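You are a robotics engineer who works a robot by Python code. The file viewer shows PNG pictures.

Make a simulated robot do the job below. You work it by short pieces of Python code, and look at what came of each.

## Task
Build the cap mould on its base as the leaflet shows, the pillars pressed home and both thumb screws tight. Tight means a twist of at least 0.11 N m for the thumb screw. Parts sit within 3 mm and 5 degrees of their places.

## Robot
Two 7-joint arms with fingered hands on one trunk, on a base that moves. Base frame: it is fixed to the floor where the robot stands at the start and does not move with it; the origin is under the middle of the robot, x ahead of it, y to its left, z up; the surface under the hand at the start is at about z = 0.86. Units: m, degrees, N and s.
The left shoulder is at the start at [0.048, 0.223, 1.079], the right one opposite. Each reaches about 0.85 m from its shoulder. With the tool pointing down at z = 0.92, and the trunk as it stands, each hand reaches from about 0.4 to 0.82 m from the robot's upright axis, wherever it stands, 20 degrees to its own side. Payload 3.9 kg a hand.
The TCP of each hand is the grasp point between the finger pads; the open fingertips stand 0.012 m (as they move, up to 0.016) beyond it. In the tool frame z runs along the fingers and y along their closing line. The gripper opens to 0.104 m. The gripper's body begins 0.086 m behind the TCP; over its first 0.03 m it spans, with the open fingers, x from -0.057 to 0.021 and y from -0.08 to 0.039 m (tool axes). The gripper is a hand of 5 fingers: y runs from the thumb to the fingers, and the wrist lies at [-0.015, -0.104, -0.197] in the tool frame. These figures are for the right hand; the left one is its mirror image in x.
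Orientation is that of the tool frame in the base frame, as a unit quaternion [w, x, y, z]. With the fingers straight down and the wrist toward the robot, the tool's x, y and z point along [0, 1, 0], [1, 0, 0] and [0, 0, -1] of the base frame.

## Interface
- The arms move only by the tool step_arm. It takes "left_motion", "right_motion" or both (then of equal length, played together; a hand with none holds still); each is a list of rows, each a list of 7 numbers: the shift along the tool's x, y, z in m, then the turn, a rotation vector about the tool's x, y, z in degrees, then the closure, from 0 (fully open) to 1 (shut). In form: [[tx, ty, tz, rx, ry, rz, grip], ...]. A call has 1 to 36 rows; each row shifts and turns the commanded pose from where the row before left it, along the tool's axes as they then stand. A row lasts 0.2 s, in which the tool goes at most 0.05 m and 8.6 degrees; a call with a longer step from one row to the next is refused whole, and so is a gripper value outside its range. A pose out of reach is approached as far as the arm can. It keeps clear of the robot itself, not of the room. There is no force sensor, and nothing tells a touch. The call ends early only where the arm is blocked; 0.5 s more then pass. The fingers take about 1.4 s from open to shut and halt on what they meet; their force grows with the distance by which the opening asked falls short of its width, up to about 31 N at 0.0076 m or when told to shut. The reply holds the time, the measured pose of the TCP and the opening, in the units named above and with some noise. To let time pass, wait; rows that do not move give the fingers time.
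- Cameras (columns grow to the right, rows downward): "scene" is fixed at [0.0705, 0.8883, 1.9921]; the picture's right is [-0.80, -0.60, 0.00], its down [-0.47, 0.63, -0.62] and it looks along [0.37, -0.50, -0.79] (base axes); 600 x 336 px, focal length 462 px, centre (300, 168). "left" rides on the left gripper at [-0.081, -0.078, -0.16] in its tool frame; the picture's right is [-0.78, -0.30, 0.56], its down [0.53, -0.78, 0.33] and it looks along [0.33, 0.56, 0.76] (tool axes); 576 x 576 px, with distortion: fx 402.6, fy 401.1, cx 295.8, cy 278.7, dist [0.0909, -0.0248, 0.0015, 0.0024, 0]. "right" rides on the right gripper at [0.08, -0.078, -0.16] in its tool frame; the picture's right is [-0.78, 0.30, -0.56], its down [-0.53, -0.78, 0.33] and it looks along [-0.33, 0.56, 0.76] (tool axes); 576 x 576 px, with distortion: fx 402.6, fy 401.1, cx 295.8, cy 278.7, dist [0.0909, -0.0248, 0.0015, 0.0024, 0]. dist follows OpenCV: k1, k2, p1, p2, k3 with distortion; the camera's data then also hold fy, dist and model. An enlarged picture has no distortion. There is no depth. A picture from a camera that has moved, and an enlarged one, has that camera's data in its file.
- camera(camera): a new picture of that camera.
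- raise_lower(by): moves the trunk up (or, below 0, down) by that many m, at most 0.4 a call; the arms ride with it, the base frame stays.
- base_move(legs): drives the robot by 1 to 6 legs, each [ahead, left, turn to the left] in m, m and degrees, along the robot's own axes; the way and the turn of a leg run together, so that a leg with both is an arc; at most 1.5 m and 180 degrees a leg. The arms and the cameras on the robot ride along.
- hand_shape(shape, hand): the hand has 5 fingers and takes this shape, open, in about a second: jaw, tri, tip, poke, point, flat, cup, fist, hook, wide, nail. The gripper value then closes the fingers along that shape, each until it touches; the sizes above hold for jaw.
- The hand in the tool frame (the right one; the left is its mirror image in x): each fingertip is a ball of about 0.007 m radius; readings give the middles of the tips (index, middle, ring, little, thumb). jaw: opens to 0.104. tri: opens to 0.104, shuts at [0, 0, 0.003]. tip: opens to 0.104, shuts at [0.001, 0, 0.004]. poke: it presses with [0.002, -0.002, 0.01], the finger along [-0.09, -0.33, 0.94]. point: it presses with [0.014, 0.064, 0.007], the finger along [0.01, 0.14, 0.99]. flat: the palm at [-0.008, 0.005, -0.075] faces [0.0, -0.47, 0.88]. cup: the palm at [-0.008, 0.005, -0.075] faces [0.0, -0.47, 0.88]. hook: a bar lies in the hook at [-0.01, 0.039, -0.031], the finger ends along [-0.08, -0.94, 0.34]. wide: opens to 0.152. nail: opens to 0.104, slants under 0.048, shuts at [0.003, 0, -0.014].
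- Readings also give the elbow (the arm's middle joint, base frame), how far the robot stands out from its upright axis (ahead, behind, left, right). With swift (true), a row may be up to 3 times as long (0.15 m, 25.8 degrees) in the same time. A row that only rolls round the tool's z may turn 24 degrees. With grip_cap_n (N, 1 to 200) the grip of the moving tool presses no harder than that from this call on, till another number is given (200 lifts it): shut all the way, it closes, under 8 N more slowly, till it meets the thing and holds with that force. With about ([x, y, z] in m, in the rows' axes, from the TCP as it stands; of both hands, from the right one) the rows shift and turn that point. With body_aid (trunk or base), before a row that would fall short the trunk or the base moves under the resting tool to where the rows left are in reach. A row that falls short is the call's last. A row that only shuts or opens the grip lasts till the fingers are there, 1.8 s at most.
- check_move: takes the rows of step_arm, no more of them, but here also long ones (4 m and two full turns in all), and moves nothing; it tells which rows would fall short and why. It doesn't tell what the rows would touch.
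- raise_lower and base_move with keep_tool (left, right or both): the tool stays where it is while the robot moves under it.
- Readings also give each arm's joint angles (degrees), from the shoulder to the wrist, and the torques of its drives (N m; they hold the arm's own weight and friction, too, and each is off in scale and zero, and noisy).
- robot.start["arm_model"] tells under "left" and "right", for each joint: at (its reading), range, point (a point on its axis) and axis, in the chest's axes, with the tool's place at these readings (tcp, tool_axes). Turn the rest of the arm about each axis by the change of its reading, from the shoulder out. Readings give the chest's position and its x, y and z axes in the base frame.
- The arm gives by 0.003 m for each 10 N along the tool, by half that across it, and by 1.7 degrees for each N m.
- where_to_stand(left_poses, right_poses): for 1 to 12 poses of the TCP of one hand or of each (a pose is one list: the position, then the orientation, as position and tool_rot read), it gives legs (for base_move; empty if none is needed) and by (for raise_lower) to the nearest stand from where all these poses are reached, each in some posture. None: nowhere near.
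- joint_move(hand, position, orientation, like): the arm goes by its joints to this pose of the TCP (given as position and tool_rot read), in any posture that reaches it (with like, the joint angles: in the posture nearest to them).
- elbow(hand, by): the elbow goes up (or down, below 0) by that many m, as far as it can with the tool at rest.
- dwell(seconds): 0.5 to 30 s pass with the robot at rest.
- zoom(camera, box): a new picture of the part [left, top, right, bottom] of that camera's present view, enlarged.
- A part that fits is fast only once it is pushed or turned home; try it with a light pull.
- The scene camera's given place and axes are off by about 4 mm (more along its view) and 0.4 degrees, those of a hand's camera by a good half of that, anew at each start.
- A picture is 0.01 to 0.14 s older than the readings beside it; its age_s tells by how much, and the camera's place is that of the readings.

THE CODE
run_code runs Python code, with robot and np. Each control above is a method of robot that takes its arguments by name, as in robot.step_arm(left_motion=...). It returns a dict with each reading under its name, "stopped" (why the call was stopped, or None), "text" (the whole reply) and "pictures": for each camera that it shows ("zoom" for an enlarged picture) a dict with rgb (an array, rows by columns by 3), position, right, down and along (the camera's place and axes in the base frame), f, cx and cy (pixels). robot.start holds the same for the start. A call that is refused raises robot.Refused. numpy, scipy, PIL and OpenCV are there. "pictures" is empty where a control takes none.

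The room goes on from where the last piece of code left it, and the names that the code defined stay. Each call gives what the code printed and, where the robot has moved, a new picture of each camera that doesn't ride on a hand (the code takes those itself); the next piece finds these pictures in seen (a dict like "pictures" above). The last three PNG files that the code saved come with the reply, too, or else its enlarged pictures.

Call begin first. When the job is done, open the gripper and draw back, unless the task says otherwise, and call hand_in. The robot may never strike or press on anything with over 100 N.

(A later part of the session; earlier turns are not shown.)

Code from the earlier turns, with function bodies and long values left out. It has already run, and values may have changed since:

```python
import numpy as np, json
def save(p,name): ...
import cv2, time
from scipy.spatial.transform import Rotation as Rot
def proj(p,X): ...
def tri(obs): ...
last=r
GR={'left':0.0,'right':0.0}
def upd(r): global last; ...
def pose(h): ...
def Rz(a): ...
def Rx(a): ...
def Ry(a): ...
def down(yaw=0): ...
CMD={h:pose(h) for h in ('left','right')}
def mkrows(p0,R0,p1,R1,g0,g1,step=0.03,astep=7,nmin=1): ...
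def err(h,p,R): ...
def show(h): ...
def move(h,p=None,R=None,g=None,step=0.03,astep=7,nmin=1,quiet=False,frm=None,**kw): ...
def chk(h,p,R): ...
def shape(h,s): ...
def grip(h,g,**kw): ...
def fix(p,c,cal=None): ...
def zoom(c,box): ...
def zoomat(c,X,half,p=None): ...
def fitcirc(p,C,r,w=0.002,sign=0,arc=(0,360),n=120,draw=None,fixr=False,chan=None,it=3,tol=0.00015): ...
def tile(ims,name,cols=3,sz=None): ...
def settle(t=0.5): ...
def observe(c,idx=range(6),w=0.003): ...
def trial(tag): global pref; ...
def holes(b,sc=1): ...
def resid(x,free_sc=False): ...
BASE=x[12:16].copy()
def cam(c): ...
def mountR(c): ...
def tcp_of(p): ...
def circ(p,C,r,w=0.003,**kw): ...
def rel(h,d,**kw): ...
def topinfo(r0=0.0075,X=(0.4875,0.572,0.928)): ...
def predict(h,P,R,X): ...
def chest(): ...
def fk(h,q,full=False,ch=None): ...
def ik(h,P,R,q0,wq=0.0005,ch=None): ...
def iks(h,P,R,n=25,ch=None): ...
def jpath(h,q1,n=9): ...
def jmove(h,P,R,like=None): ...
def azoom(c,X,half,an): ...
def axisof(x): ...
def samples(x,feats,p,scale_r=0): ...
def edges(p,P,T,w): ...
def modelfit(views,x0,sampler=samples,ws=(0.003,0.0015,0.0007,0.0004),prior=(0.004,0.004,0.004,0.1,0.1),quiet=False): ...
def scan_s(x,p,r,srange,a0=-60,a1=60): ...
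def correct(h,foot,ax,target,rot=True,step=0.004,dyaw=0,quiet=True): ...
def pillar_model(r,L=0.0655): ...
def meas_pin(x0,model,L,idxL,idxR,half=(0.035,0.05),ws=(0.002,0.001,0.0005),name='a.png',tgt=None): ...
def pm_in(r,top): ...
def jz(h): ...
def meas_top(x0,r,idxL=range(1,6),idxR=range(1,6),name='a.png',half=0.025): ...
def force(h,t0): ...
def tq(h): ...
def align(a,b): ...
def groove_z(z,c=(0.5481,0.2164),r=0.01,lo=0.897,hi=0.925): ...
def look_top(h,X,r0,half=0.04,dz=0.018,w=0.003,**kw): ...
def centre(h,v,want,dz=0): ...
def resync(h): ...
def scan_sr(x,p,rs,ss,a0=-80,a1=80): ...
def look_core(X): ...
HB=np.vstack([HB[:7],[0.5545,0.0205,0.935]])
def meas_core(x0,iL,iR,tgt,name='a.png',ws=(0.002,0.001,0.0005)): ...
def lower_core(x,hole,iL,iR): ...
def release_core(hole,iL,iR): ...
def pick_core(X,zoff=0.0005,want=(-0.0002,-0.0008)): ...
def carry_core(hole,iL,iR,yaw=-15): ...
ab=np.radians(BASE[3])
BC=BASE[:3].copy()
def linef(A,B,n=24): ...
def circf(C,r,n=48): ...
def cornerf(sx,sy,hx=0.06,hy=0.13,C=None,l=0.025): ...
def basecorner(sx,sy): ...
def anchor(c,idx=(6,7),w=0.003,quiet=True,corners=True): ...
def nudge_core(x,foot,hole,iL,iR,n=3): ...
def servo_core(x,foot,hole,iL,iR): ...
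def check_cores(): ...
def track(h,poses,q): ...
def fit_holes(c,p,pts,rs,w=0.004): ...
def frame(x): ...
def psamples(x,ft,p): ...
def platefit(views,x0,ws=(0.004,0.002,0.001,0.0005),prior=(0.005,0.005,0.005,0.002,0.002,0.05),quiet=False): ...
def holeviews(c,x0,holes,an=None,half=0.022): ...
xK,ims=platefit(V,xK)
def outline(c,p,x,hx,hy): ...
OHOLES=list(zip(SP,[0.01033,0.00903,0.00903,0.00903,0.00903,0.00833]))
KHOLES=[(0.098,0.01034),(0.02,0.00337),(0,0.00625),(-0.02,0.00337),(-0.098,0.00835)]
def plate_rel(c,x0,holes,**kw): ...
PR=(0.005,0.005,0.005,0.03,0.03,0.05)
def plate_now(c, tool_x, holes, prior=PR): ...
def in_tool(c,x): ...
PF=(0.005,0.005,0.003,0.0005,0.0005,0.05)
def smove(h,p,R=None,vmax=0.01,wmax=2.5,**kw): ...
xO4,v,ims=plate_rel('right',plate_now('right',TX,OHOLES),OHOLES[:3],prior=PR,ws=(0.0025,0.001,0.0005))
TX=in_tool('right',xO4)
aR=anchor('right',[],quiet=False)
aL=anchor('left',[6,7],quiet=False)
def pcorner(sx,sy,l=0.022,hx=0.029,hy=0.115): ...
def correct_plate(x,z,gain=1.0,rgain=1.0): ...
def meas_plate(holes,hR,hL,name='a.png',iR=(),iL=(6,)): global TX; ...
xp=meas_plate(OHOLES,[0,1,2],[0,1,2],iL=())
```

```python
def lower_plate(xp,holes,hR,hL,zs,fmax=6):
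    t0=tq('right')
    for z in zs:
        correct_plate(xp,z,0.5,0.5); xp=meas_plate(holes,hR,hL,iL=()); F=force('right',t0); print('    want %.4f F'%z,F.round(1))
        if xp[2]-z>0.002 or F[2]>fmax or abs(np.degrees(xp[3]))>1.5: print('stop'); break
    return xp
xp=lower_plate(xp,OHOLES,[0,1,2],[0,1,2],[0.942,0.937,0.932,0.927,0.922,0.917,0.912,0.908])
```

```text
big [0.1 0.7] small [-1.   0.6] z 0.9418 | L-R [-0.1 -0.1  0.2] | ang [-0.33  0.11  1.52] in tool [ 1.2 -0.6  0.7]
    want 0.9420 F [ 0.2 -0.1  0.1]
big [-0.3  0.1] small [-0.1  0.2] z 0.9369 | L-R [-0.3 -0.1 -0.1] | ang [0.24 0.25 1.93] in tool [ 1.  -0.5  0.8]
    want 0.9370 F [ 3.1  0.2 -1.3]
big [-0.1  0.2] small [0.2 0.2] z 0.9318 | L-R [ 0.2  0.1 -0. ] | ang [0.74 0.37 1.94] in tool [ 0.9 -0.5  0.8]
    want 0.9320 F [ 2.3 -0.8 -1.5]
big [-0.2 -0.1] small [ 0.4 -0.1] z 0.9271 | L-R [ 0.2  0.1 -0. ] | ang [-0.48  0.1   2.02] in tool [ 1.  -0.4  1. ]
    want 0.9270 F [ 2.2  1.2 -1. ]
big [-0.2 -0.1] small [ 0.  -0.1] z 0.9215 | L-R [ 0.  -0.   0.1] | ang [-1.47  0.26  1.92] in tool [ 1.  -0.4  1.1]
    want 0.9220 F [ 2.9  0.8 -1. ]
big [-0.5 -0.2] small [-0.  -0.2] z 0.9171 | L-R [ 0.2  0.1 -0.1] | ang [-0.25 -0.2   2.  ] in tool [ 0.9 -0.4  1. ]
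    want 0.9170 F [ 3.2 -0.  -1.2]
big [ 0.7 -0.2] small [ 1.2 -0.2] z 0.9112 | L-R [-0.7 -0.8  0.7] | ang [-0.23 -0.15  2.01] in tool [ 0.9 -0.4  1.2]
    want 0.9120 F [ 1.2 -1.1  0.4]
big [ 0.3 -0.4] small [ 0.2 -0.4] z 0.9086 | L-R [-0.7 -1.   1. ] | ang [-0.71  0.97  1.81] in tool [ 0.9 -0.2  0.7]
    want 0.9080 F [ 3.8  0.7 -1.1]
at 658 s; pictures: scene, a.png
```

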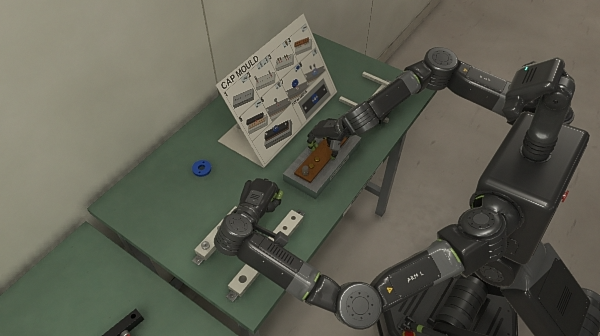

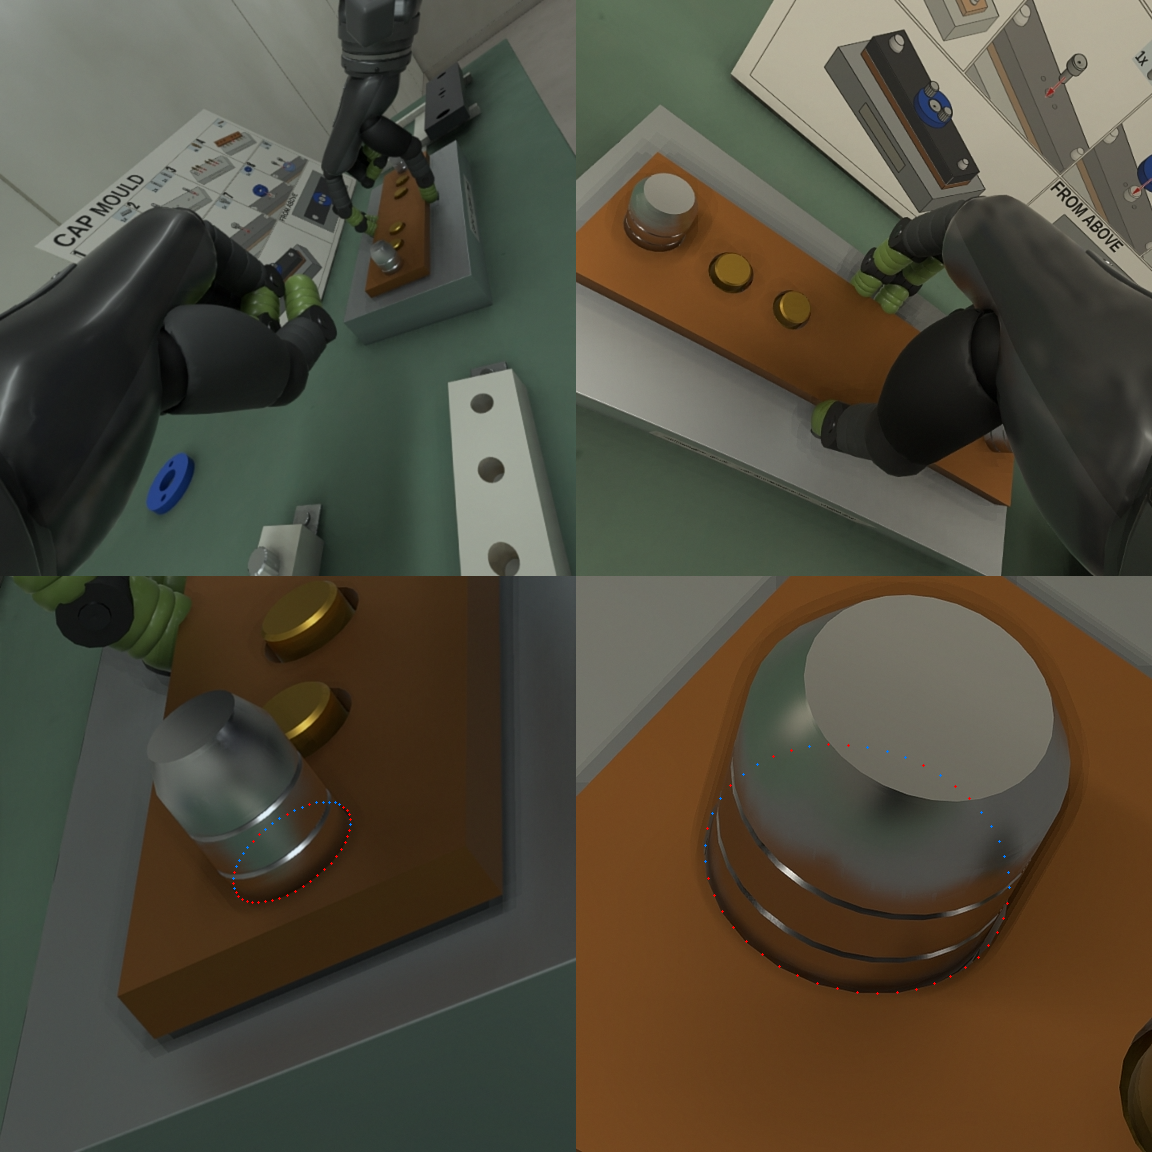

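```python
t0=tq('right')
for k in range(8):
    rel('right',(0,0,-0.002),step=0.001,quiet=True); settle(); F=force('right',t0); print('   F',F.round(1),pose('right')[0])
    if F[2]>9.5: break
rel('right',(0,0,0.001),quiet=True); grip('right',0.30); rel('right',(0,0,0.06),step=0.012,quiet=True)
move('right',(0.54,0.0,1.0),down(30),quiet=True); settle()
def check_plate(ztop,name='a.png'):
    x0=np.r_[BC[:2],ztop,0,0,ab]; O,R=frame(x0); V=[]
    for c in ('left','right'):
        an=anchor(c,[6,7],quiet=False)
        for sx in (1,-1):
            for sy in (1,-1):
                f=pcorner(sx,sy,l=0.015); z=zoomat(c,O+R@f[0].mean(0),0.025,an[1])
                if z is not None: V.append((fix(z,c,an[0]),f))
    x,ims=platefit(V,x0,ws=(0.0015,0.0008,0.0004),prior=PR); print('off mm',((x[:3]-x0[:3])*1000).round(2)); tile(ims,name,4,350); return x
check_plate(0.9048)
```

```text
F [-0.4 -0.4 -0.3] [0.5522 0.1176 0.9092]
   F [1.3 0.3 3.9] [0.5525 0.1179 0.9088]
   F [ 1.1 -0.7 11.2] [0.5514 0.1174 0.9074]
grip 0.3 gap 0.0761 [[0.0089, 0.0456, 0.0041], [-0.009, 0.0531, 0.0029], [-0.0251, -0.0069, -0.0557], [-0.036, -0.0083, -0.0619], [0.0003, -0.0443, 0.0033]]
anchor left [6, 7] 6 lines [ 0.64 -0.46  0.13] [-0.04 -0.04  0.03] res 1.8
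anchor right [6, 7] 6 lines [ 0.87  0.16 -0.33] [-0.03 -0.01 -0.09] res 1.1
fit [0.5508 0.1184 0.9049] tilt deg [-0.01  0.02  1.84] inl [1.0, 1.0, 1.0, 1.0, 0.78, 1.0, 1.0]
off mm [-0.47 -0.1   0.13]
at 667 s; pictures: scene, a.png
```

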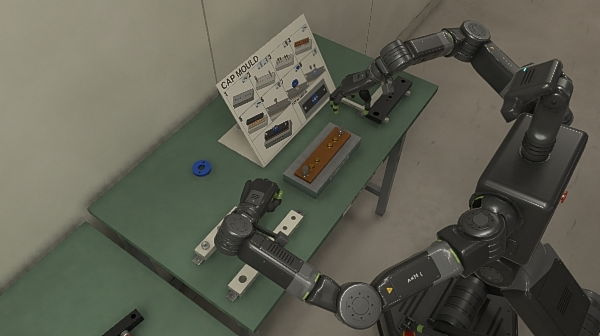

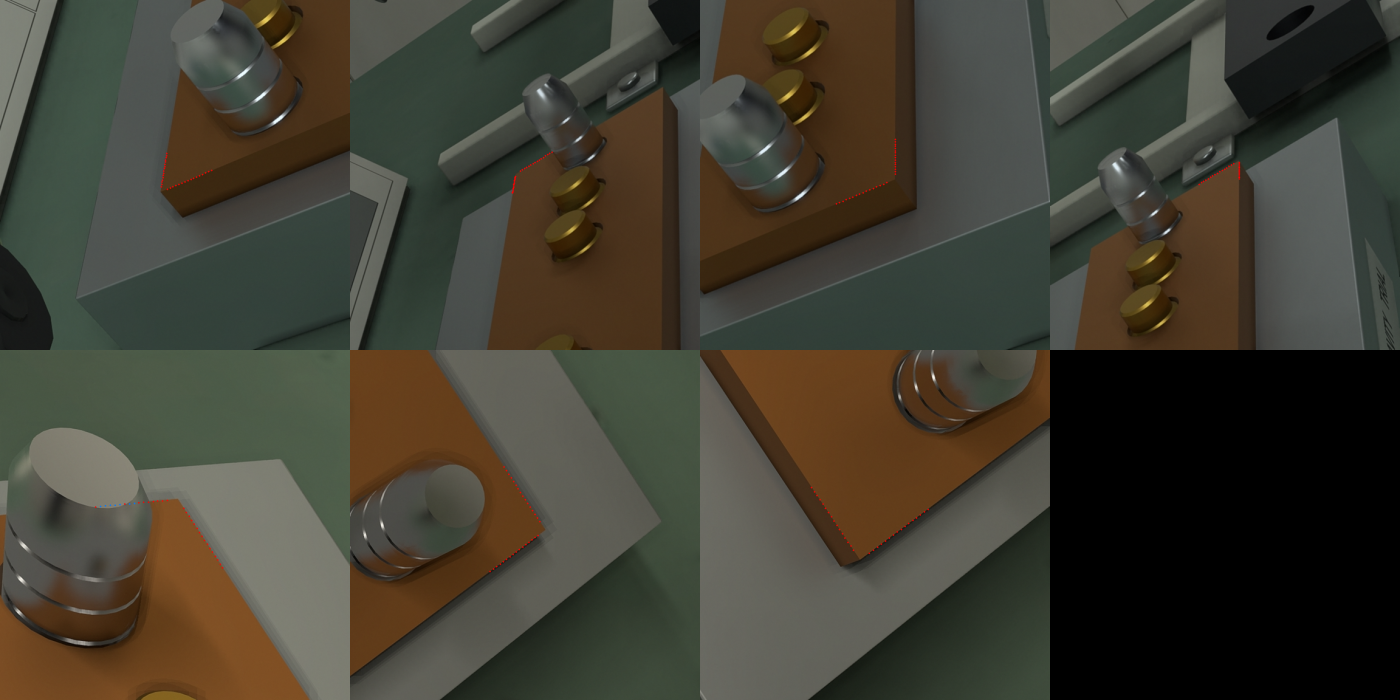

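```python
move('right',(0.5165,-0.2335,0.97),down(1.9),quiet=True); move('right',(0.5165,-0.2335,0.92),step=0.012); settle()
xK[3:5]=0; KH=[KHOLES[0],KHOLES[1],KHOLES[2]]
xK2,v,ims=plate_rel('right',xK,KH,prior=PF)
move('right',R=down(np.degrees(xK2[5])),quiet=True)
centre('right',v,(0.0004,-0.0006),-(v[2]-0.005)); xK2,v,ims=plate_rel('right',xK2,KH,prior=PF,ws=(0.0025,0.001,0.0005))
centre('right',v,(0.0004,-0.0006),-(v[2]+0.0045)); xK2,v,ims=plate_rel('right',xK2,KH,prior=PF,ws=(0.0025,0.001,0.0005))
tile([cam('right')]+ims,'a.png',2)
```

```text
right p [ 0.517  -0.2347  0.9202] err mm [ 0.5 -1.2  0.2] deg [-0.08 -0.08  0.21] gap 0.0703 J [100.9, 59.6, -85.6, 116.4, 63.8, -74.5, 57.7]
fit [ 0.5164 -0.2335  0.892 ] tilt deg [-0.01  0.01  1.93] inl [0.98, 1.0, 1.0]
plate in tool [ 1.38 -0.5  25.61] yaw rel 0.26 tcp [ 0.517  -0.2348  0.9176]
fit [ 0.5165 -0.2319  0.8929] tilt deg [0.02 0.02 1.85] inl [1.0, 1.0, 1.0]
plate in tool [ 0.02 -0.53  4.94] yaw rel 0.31 tcp [ 0.517  -0.2319  0.8978]
fit [ 0.5169 -0.2334  0.8926] tilt deg [-0.    0.03  1.85] inl [1.0, 1.0, 1.0]
plate in tool [ 0.36 -0.47 -3.91] yaw rel 0.26 tcp [ 0.5174 -0.2337  0.8887]
at 675 s; pictures: scene, a.png
```

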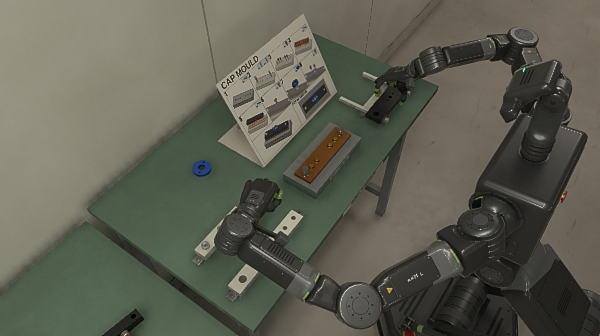

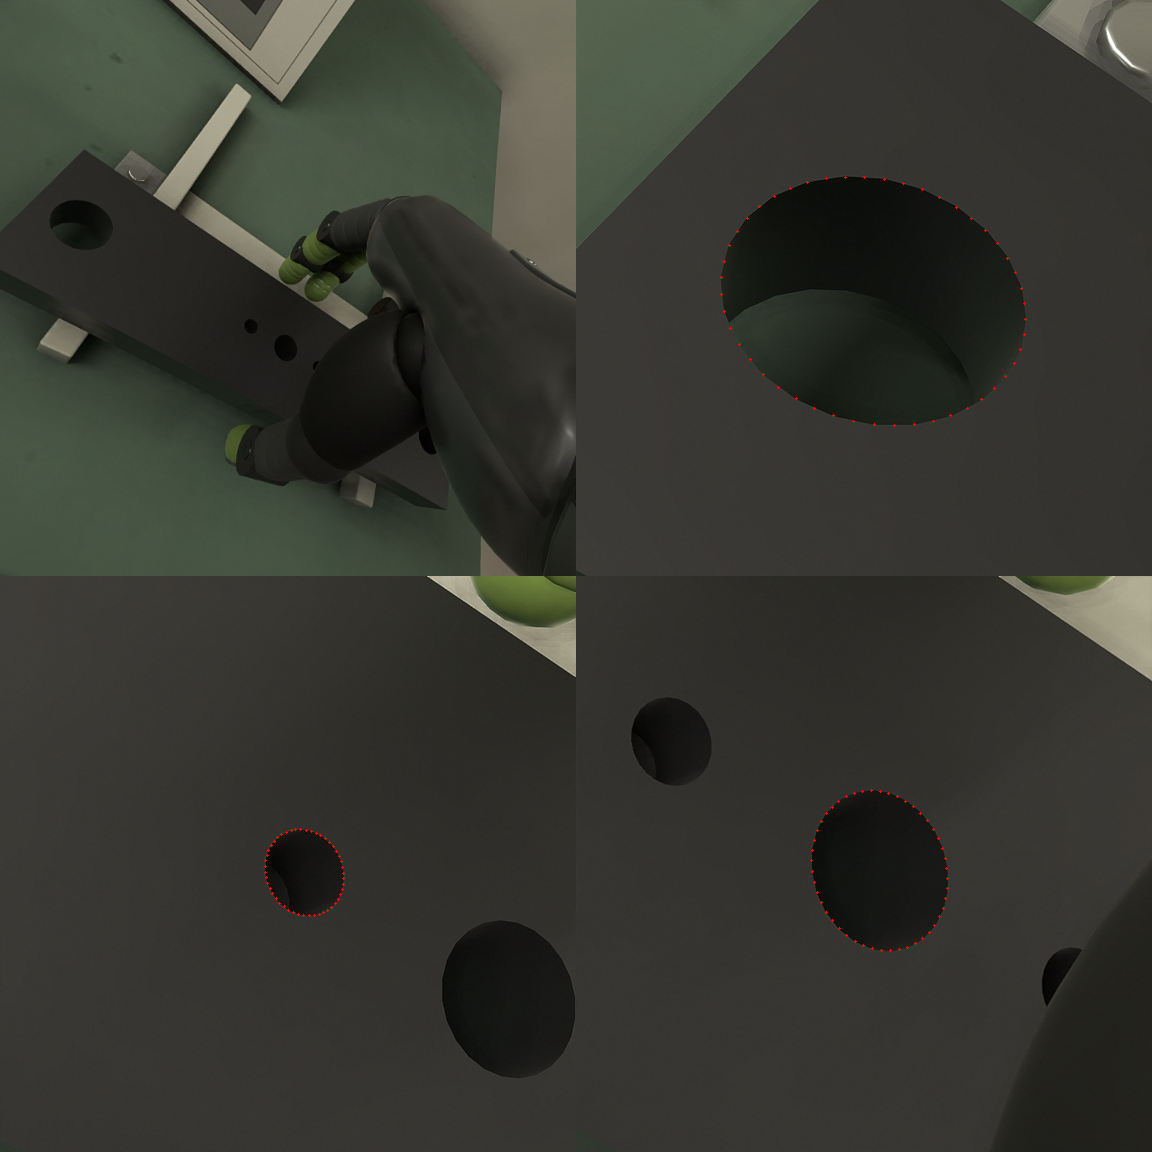

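```python
centre('right',v,(0.0012,-0.0006),-0.0012)
grip('right',1.0,grip_cap_n=200); settle(1); t0=tq('right')
xK2,v,ims=plate_rel('right',xK2,KH,prior=PR,ws=(0.0025,0.001,0.0005)); TX=in_tool('right',xK2)
rel('right',(0,0,0.013),step=0.0015,quiet=True); settle(); print(force('right',t0).round(1))
xK2,v,ims=plate_rel('right',plate_now('right',TX,KH),KH,prior=PR,ws=(0.0025,0.001,0.0005)); TX=in_tool('right',xK2); print(last['right_fingertips'])
settle(2); xK2,v,ims=plate_rel('right',plate_now('right',TX,KH),KH,prior=PR,ws=(0.0025,0.001,0.0005)); TX=in_tool('right',xK2)
tile([cam('right')]+ims,'a.png',2)
```

```text
grip 1.0 gap 0.0461 [[0.0084, 0.0328, 0.0039], [-0.0083, 0.0331, 0.0036], [-0.025, -0.0077, -0.0607], [-0.0361, -0.0068, -0.0662], [0.0002, -0.0326, 0.0034]]
fit [ 0.5173 -0.2331  0.8929] tilt deg [0.08 0.36 1.82] inl [1.0, 1.0, 1.0]
plate in tool [ 1.32  0.1  -5.16] yaw rel 0.34 tcp [ 0.5173 -0.2344  0.8877]
[  4.3   1.3 -22.7]
fit [ 0.5171 -0.2328  0.9048] tilt deg [-1.25  0.53  1.78] inl [0.98, 1.0, 1.0]
plate in tool [ 1.52  0.17 -3.35] yaw rel 0.42 tcp [ 0.517  -0.2343  0.9014]
[[0.0084, 0.0328, 0.0039], [-0.0083, 0.0331, 0.0036], [-0.0255, -0.0043, -0.0663], [-0.0363, -0.0057, -0.0705], [0.0002, -0.0326, 0.0034]]
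fit [ 0.5171 -0.2329  0.9046] tilt deg [-1.2   0.61  1.81] inl [0.96, 1.0, 1.0]
plate in tool [ 1.52  0.21 -3.27] yaw rel 0.38 tcp [ 0.5169 -0.2344  0.9014]
at 685 s; pictures: scene, a.png
```

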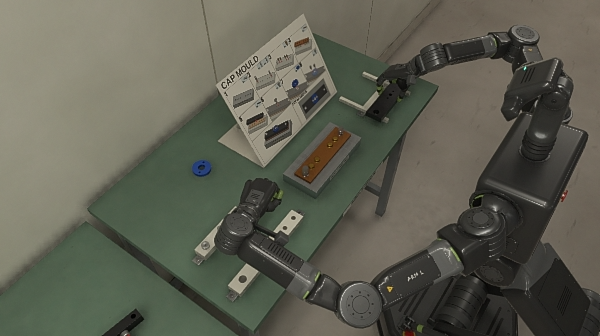

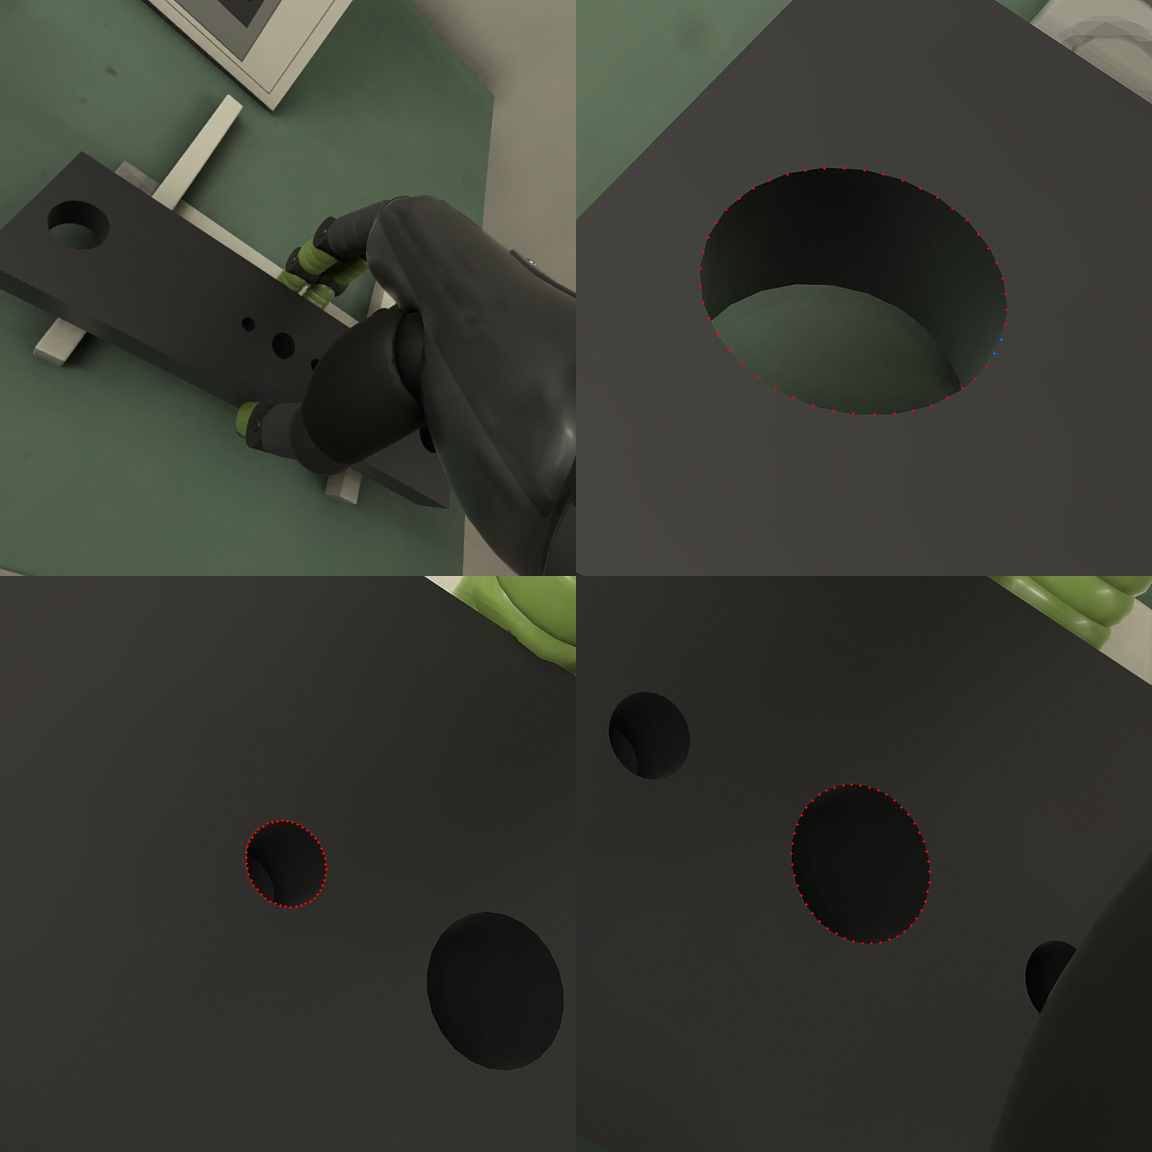

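```python
def recheck():
    global TX
    x,v,ims=plate_rel('right',plate_now('right',TX,KH),KH,prior=PR,ws=(0.0025,0.001,0.0005)); TX=in_tool('right',x); return x,v
smove('right',CMD['right'][0]+[0,0,0.02],vmax=0.005); x_,v=recheck()
if v[2]<-0.002:
    smove('right',CMD['right'][0]+[0,0,0.046],vmax=0.008); x_,v=recheck()
if v[2]<-0.0015 and abs(np.degrees(x_[3]))<3:
    smove('right',(0.551,0.117,CMD['right'][0][2]),vmax=0.016); settle(); x_,v=recheck()
    xp=meas_plate(KHOLES,[0,1,2],[0,2],iL=())
```

```text
fit [ 0.517  -0.2325  0.9228] tilt deg [-1.28  0.58  1.81] inl [0.94, 1.0, 1.0]
plate in tool [ 1.52  0.21 -3.17] yaw rel 0.36 tcp [ 0.5169 -0.2341  0.9196]
fit [ 0.517  -0.2346  0.9697] tilt deg [-1.57  0.36  1.68] inl [0.85, 1.0, 1.0]
plate in tool [ 1.56  0.15 -3.07] yaw rel 0.41 tcp [ 0.5169 -0.2361  0.9667]
fit [0.5524 0.1178 0.9686] tilt deg [-2.19  0.33  1.77] inl [0.92, 1.0, 0.96]
plate in tool [ 1.62  0.17 -2.36] yaw rel 0.39 tcp [0.5523 0.1162 0.9662]
big [ 0.9 -2. ] small [ 0.7 -1.9] z 0.9685 | L-R [ 0.5 -0.   0.6] | ang [-2.13  0.4   1.8 ] in tool [ 1.6  0.2 -2.3]
at 697 s; pictures: scene, a.png
```

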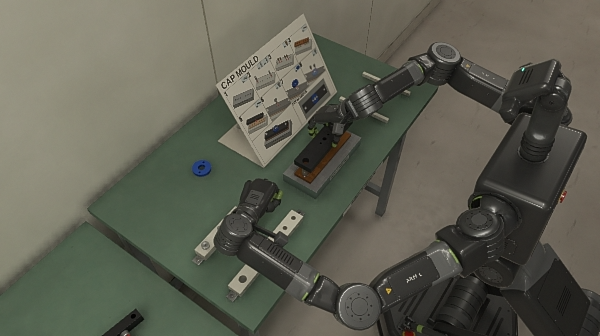

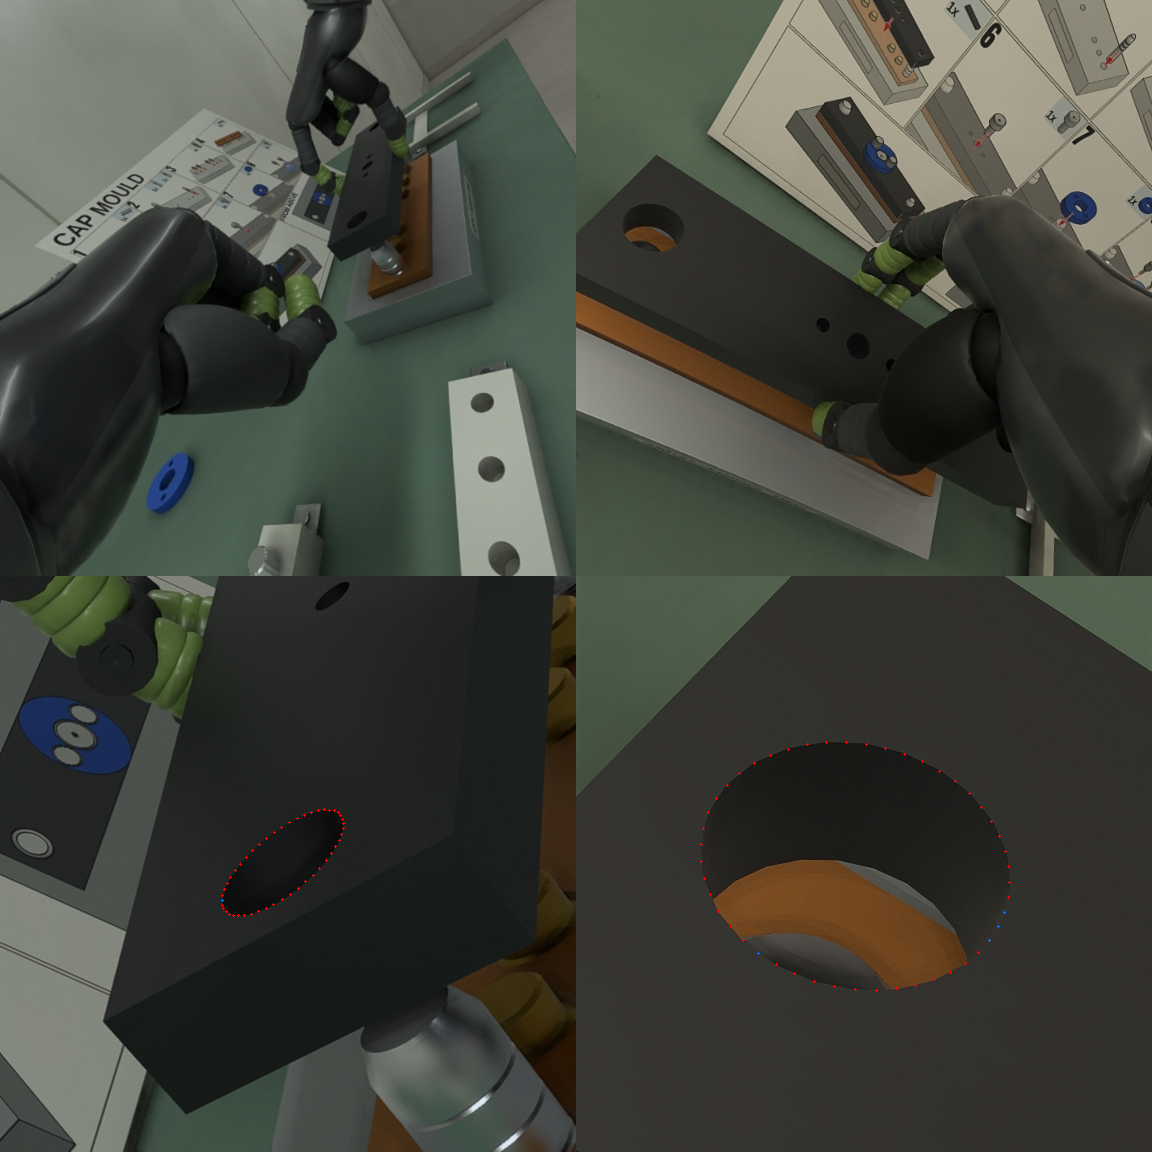

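```python
correct_plate(xp,0.961,1.0,0.9); xp=meas_plate(KHOLES,[0,1,2],[0,2],iL=())
correct_plate(xp,0.956,0.7,0.6); xp=meas_plate(KHOLES,[0,1,2],[0,2],iL=())
O,R=frame(xp); e=max(np.linalg.norm((O+R@[0,s,0]-HB[i])[:2]) for s,i in ((0.098,0),(-0.098,5)))
if e<0.0018 and abs(np.degrees(xp[3]))<0.8:
    xp=lower_plate(xp,KHOLES,[0,1,2],[0,2],[0.951,0.946,0.941,0.936,0.931,0.927],fmax=8)
```

```text
big [-0.3  1.2] small [-0.3  1.2] z 0.9616 | L-R [ 0.2 -0.1  0.4] | ang [-0.54  0.14  1.85] in tool [ 1.6  0.2 -2.2]
big [-1.   1.5] small [-0.8  1.6] z 0.9567 | L-R [-0.4  0.  -0.5] | ang [-0.51  0.21  1.9 ] in tool [ 1.6  0.2 -2.2]
at 700 s; pictures: scene, a.png
```

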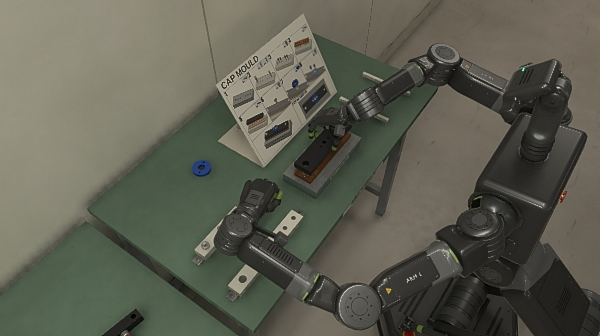

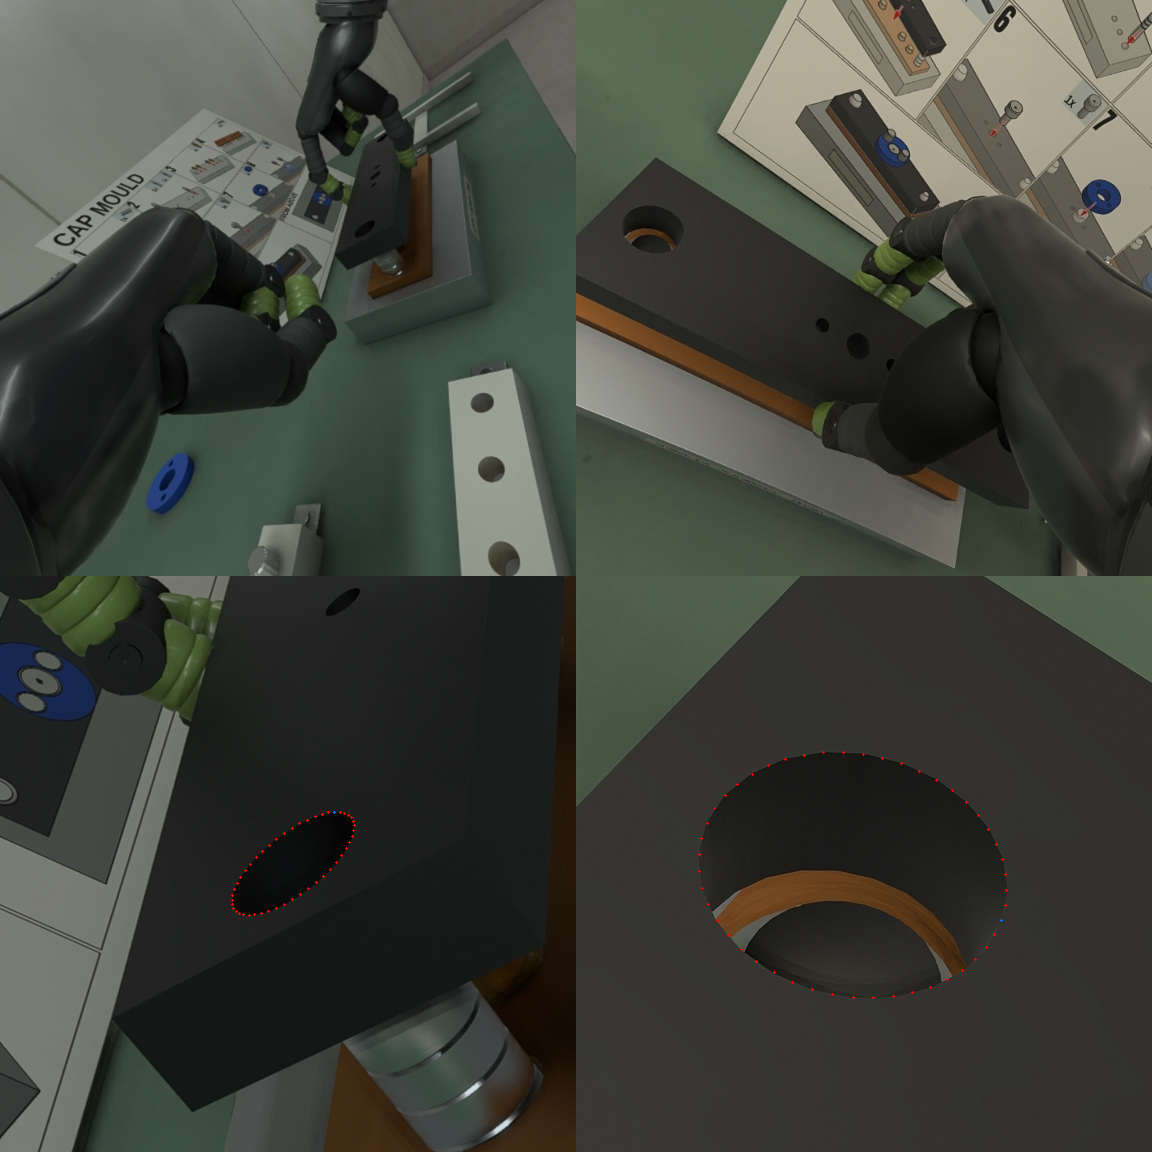

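```python
correct_plate(xp,0.955,0.7,0.6); xp=meas_plate(KHOLES,[0,1,2],[0,2],iL=())
O,R=frame(xp); e=max(np.linalg.norm((O+R@[0,s,0]-HB[i])[:2]) for s,i in ((0.098,0),(-0.098,5)))
if e<0.0018 and abs(np.degrees(xp[3]))<0.8:
    xp=lower_plate(xp,KHOLES,[0,1,2],[0,2],[0.951,0.946,0.941,0.936,0.931,0.927],fmax=8)
```

```text
big [ 1.4 -1.8] small [-0.3 -1.8] z 0.9534 | L-R [0. 0. 0.] | ang [-0.2   0.04  1.36] in tool [ 1.5  0.2 -2.1]
at 702 s; pictures: scene, a.png
```

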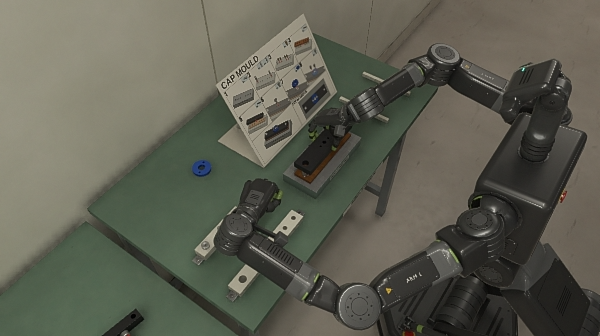

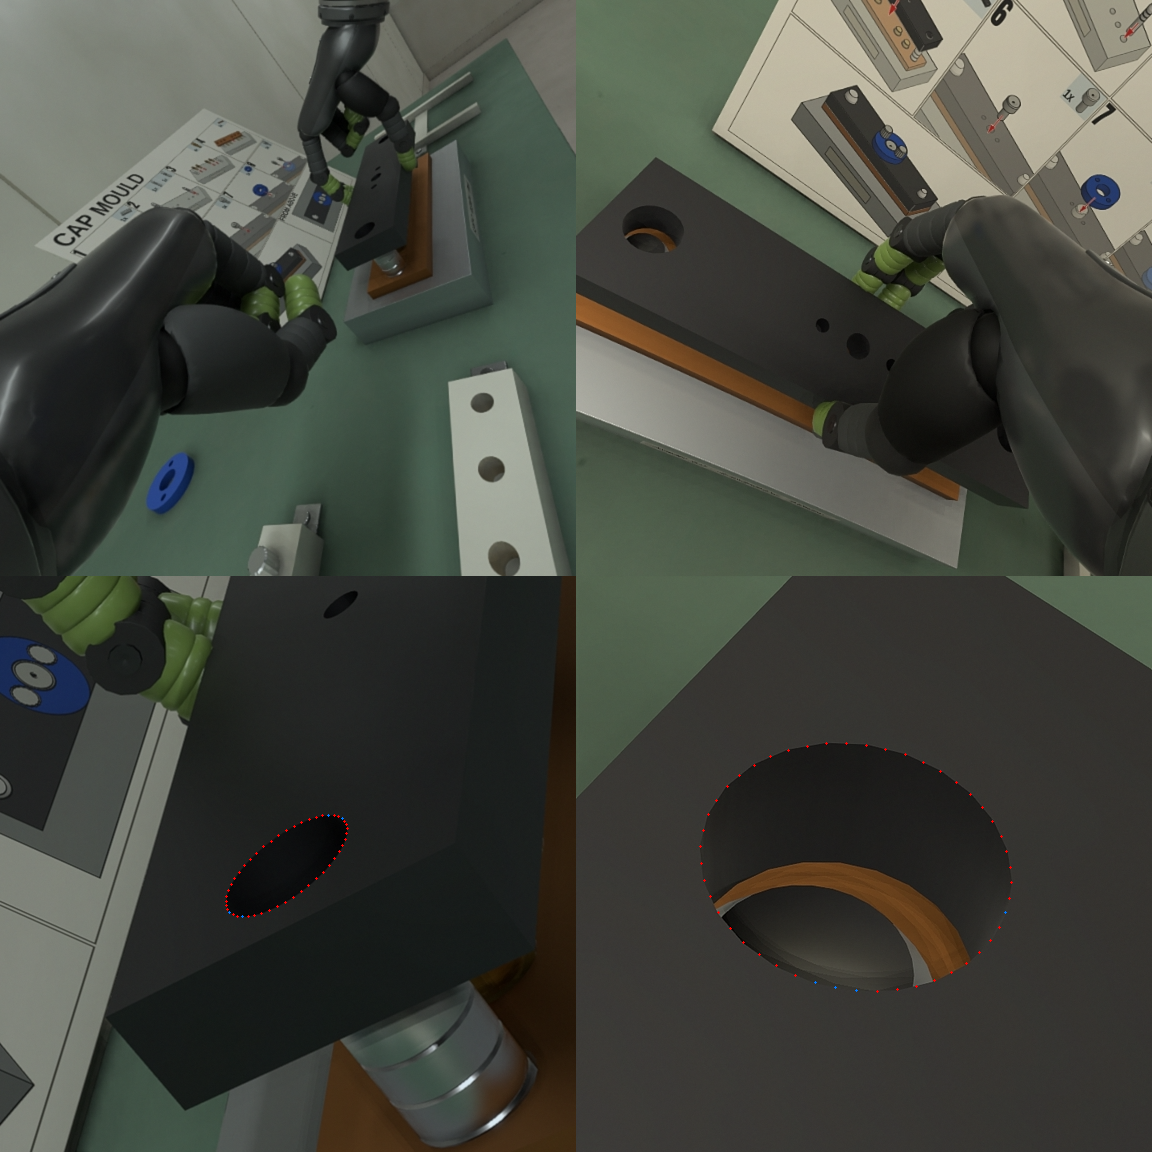

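```python
xp=lower_plate(xp,KHOLES,[0,1,2],[0,2],[0.953,0.950,0.946,0.941,0.936,0.931,0.927],fmax=8)
```

```text
big [-0.3 -0.2] small [ 0.4 -0.1] z 0.9535 | L-R [0.3 0.1 0. ] | ang [-0.04 -0.12  2.06] in tool [ 1.5  0.2 -2.1]
    want 0.9530 F [0.1 0.7 0.3]
big [ 0.6 -1.1] small [ 0.9 -1.1] z 0.9495 | L-R [ 0.2 -0.2  0.6] | ang [-0.09  0.03  1.93] in tool [ 1.5  0.2 -2.1]
    want 0.9500 F [0.  0.6 0. ]
big [-0.  -0.5] small [ 0.2 -0.5] z 0.9459 | L-R [ 0.3 -0.   0.4] | ang [0.58 0.15 1.92] in tool [ 1.3  0.2 -2.1]
    want 0.9460 F [0.3 0.2 0.2]
big [-0.5  0.3] small [-0.5  0.4] z 0.9422 | L-R [0.2 0.1 0. ] | ang [1.22 0.22 1.83] in tool [ 1.   0.2 -2.2]
    want 0.9410 F [ 1.9 -1.3  0.5]
big [-0.3  0.4] small [-0.3  0.4] z 0.9360 | L-R [ 0.1  0.  -0. ] | ang [ 0.17 -0.13  1.86] in tool [ 1.2  0.2 -2.1]
    want 0.9360 F [ 0.9 -0.2  0.5]
big [-0.3  0.5] small [-0.1  0.5] z 0.9310 | L-R [ 0.1  0.1 -0.1] | ang [-0.1   0.17  1.89] in tool [ 1.3  0.2 -2. ]
    want 0.9310 F [0.8 0.5 0.1]
big [-0.5  0.2] small [-0.4  0.3] z 0.9263 | L-R [ 0.1  0.1 -0.1] | ang [-0.5  -0.22  1.89] in tool [ 1.3  0.2 -1.8]
    want 0.9270 F [ 1.   0.7 -0.6]
at 712 s; pictures: scene, a.png
```

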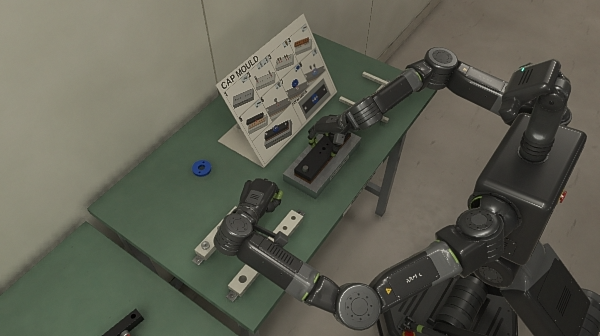

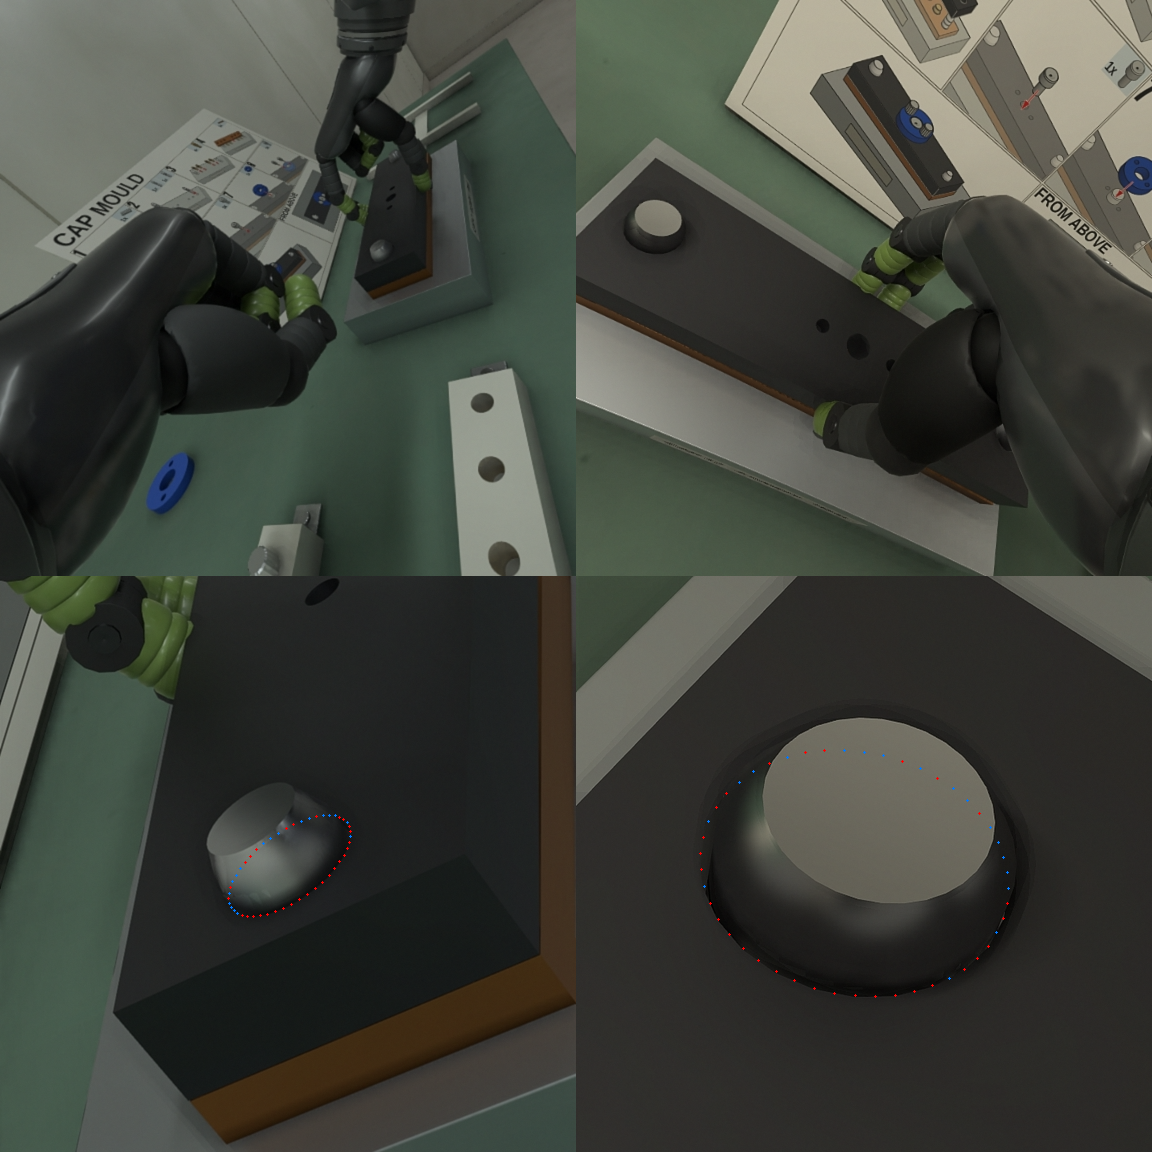

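```python
t0=tq('right')
for k in range(10):
    rel('right',(0,0,-0.002),step=0.001,quiet=True); settle(); F=force('right',t0); print('   F',F.round(1),pose('right')[0])
    if F[2]>17: break
grip('right',0.30); rel('right',(0,0,0.06),step=0.012,quiet=True)
move('right',(0.54,0.0,1.02),down(30),quiet=True); settle()
xKf=check_plate(0.9228)
```

```text
F [-0.2 -0.4  1.8] [0.5517 0.1185 0.9232]
   F [-1.1 -1.7  8.4] [0.5517 0.1186 0.9229]
   F [ 0.1 -1.4 12.2] [0.5516 0.1185 0.9227]
   F [ 0.2 -2.  18.8] [0.5504 0.1173 0.923 ]
grip 0.3 gap 0.0732 [[0.0079, 0.0438, 0.0039], [-0.0091, 0.0442, 0.0043], [-0.0247, -0.0069, -0.0547], [-0.0359, -0.008, -0.0628], [-0.0015, -0.0452, 0.0025]]
anchor left [6, 7] 6 lines [ 0.59 -0.48  0.11] [-0.05 -0.04  0.03] res 1.3
anchor right [6, 7] 5 lines [ 0.27 -0.55 -0.02] [ 0.04 -0.04 -0.06] res 0.8
fit [0.5512 0.1186 0.9248] tilt deg [ 0.03 -0.04  2.02] inl [1.0, 1.0, 1.0, 0.91, 1.0, 1.0, 0.75]
off mm [-0.09  0.16  2.05]
at 722 s; pictures: scene, a.png
```

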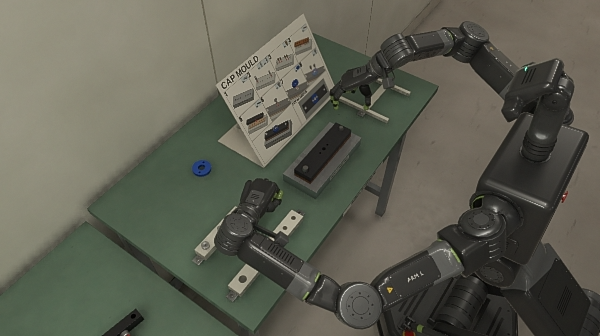

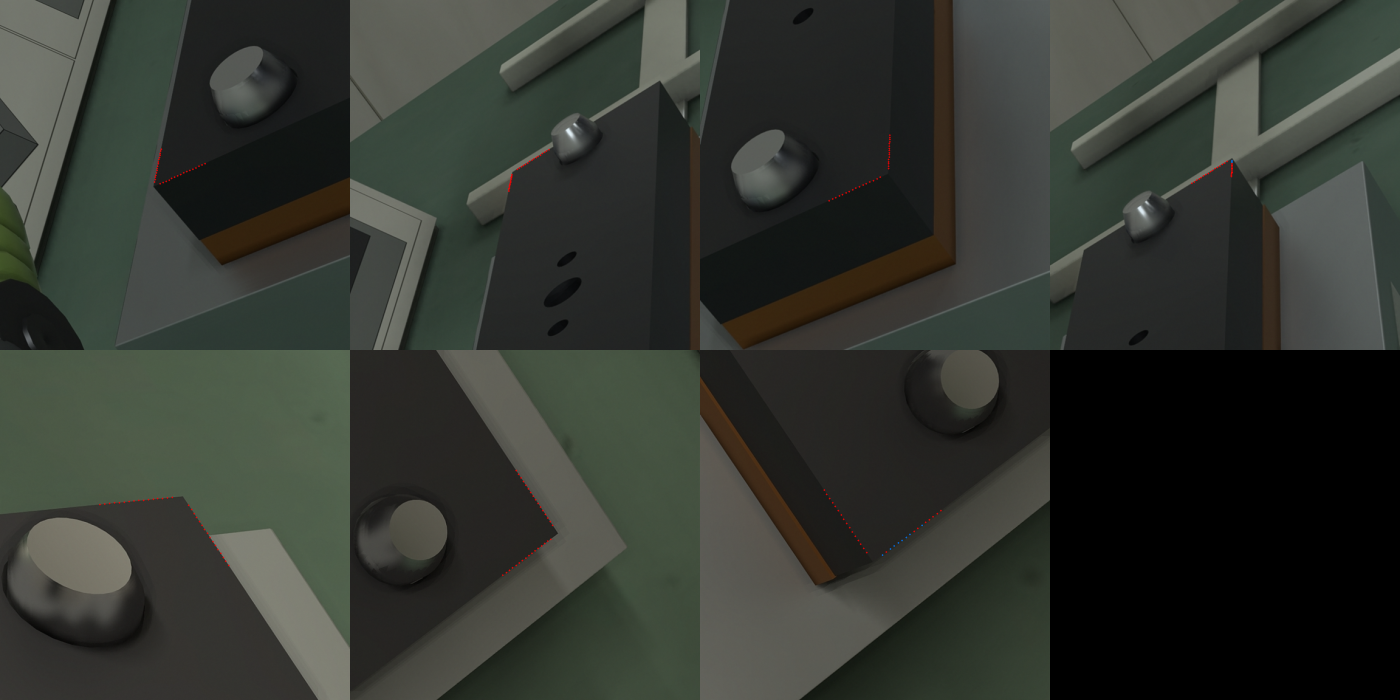

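```python
aL=anchor('left',[6,7]); O,R=frame(xKf); K=O+R@[-0.029,0.115,-0.02]
z=azoom('left',K,0.02,aL); d=np.array(z['rgb']).copy()
for zz in (0.8948,0.9048,0.9248):
    for u,v in proj(z,[np.r_[(O+R@[-0.029+t,0.115,0])[:2],zz] for t in np.linspace(0,0.03,8)]): cv2.circle(d,(int(u),int(v)),2,(255,0,0),-1)
save({'rgb':d},'a.png')
KHF=[O+R@[0,s,0] for s in (0.02,0,-0.02)]
aR=anchor('right',[6,7]); 
for X,r0 in zip(KHF,(0.00337,0.00625,0.00337)): print(X,fitcirc(azoom('right',X,0.02,aR),X,r0,0.001),fitcirc(azoom('left',X,0.02,aL),X,r0,0.001))
move('left',(0.55,0.47,1.03),down(-30),quiet=True); shape('left','tri'); grip('left',0.55)
move('left',(0.61,0.56,0.96),down(-20)); settle(); resync('left'); A=cam('left'); A1=zoomat('left',(0.626,0.562,0.888),0.02,A); A2=zoomat('left',(0.63,0.501,0.888),0.02,A); A3=zoomat('left',(0.632,0.44,0.888),0.02,A)
tile([A,A1,A2,A3],'b.png',2)
```

```text
[0.5505 0.1386 0.9249] (array([0.5505, 0.1387, 0.9249]), np.float64(0.003364279257525797), np.float64(1.0)) (array([0.5505, 0.1386, 0.9249]), np.float64(0.003338226185670847), np.float64(1.0))
[0.5512 0.1186 0.9248] (array([0.5512, 0.1187, 0.9248]), np.float64(0.006259401631945951), np.float64(1.0)) (array([0.5512, 0.1185, 0.9248]), np.float64(0.006223262168916654), np.float64(0.9833333333333333))
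[0.5519 0.0986 0.9248] (array([0.5519, 0.0988, 0.9248]), np.float64(0.0033721868094723044), np.float64(1.0)) (array([0.552 , 0.0983, 0.9248]), np.float64(0.0033317200190793117), np.float64(0.9916666666666667))
tri [[-0.0087, 0.0514, 0.0048], [0.0093, 0.0554, 0.004], [0.0243, -0.0075, -0.0568], [0.036, -0.0088, -0.0629], [-0.0035, -0.0512, 0.0038]] 0.0963
grip 0.55 gap 0.0469 [[-0.0091, 0.0295, 0.0042], [0.0086, 0.0297, 0.0044], [0.0246, -0.0075, -0.0554], [0.0367, -0.0078, -0.0622], [0.0002, -0.0318, 0.0017]]
left p [0.6057 0.5586 0.9615] err mm [-4.3 -1.4  1.5] deg [-0.28 -0.2  -0.04] gap 0.0474 J [94.6, 56.1, -58.0, 39.1, 89.3, -78.2, -40.0]
resync [-3.4 -0.6  0.8]
at 729 s; pictures: scene, a.png, b.png
```

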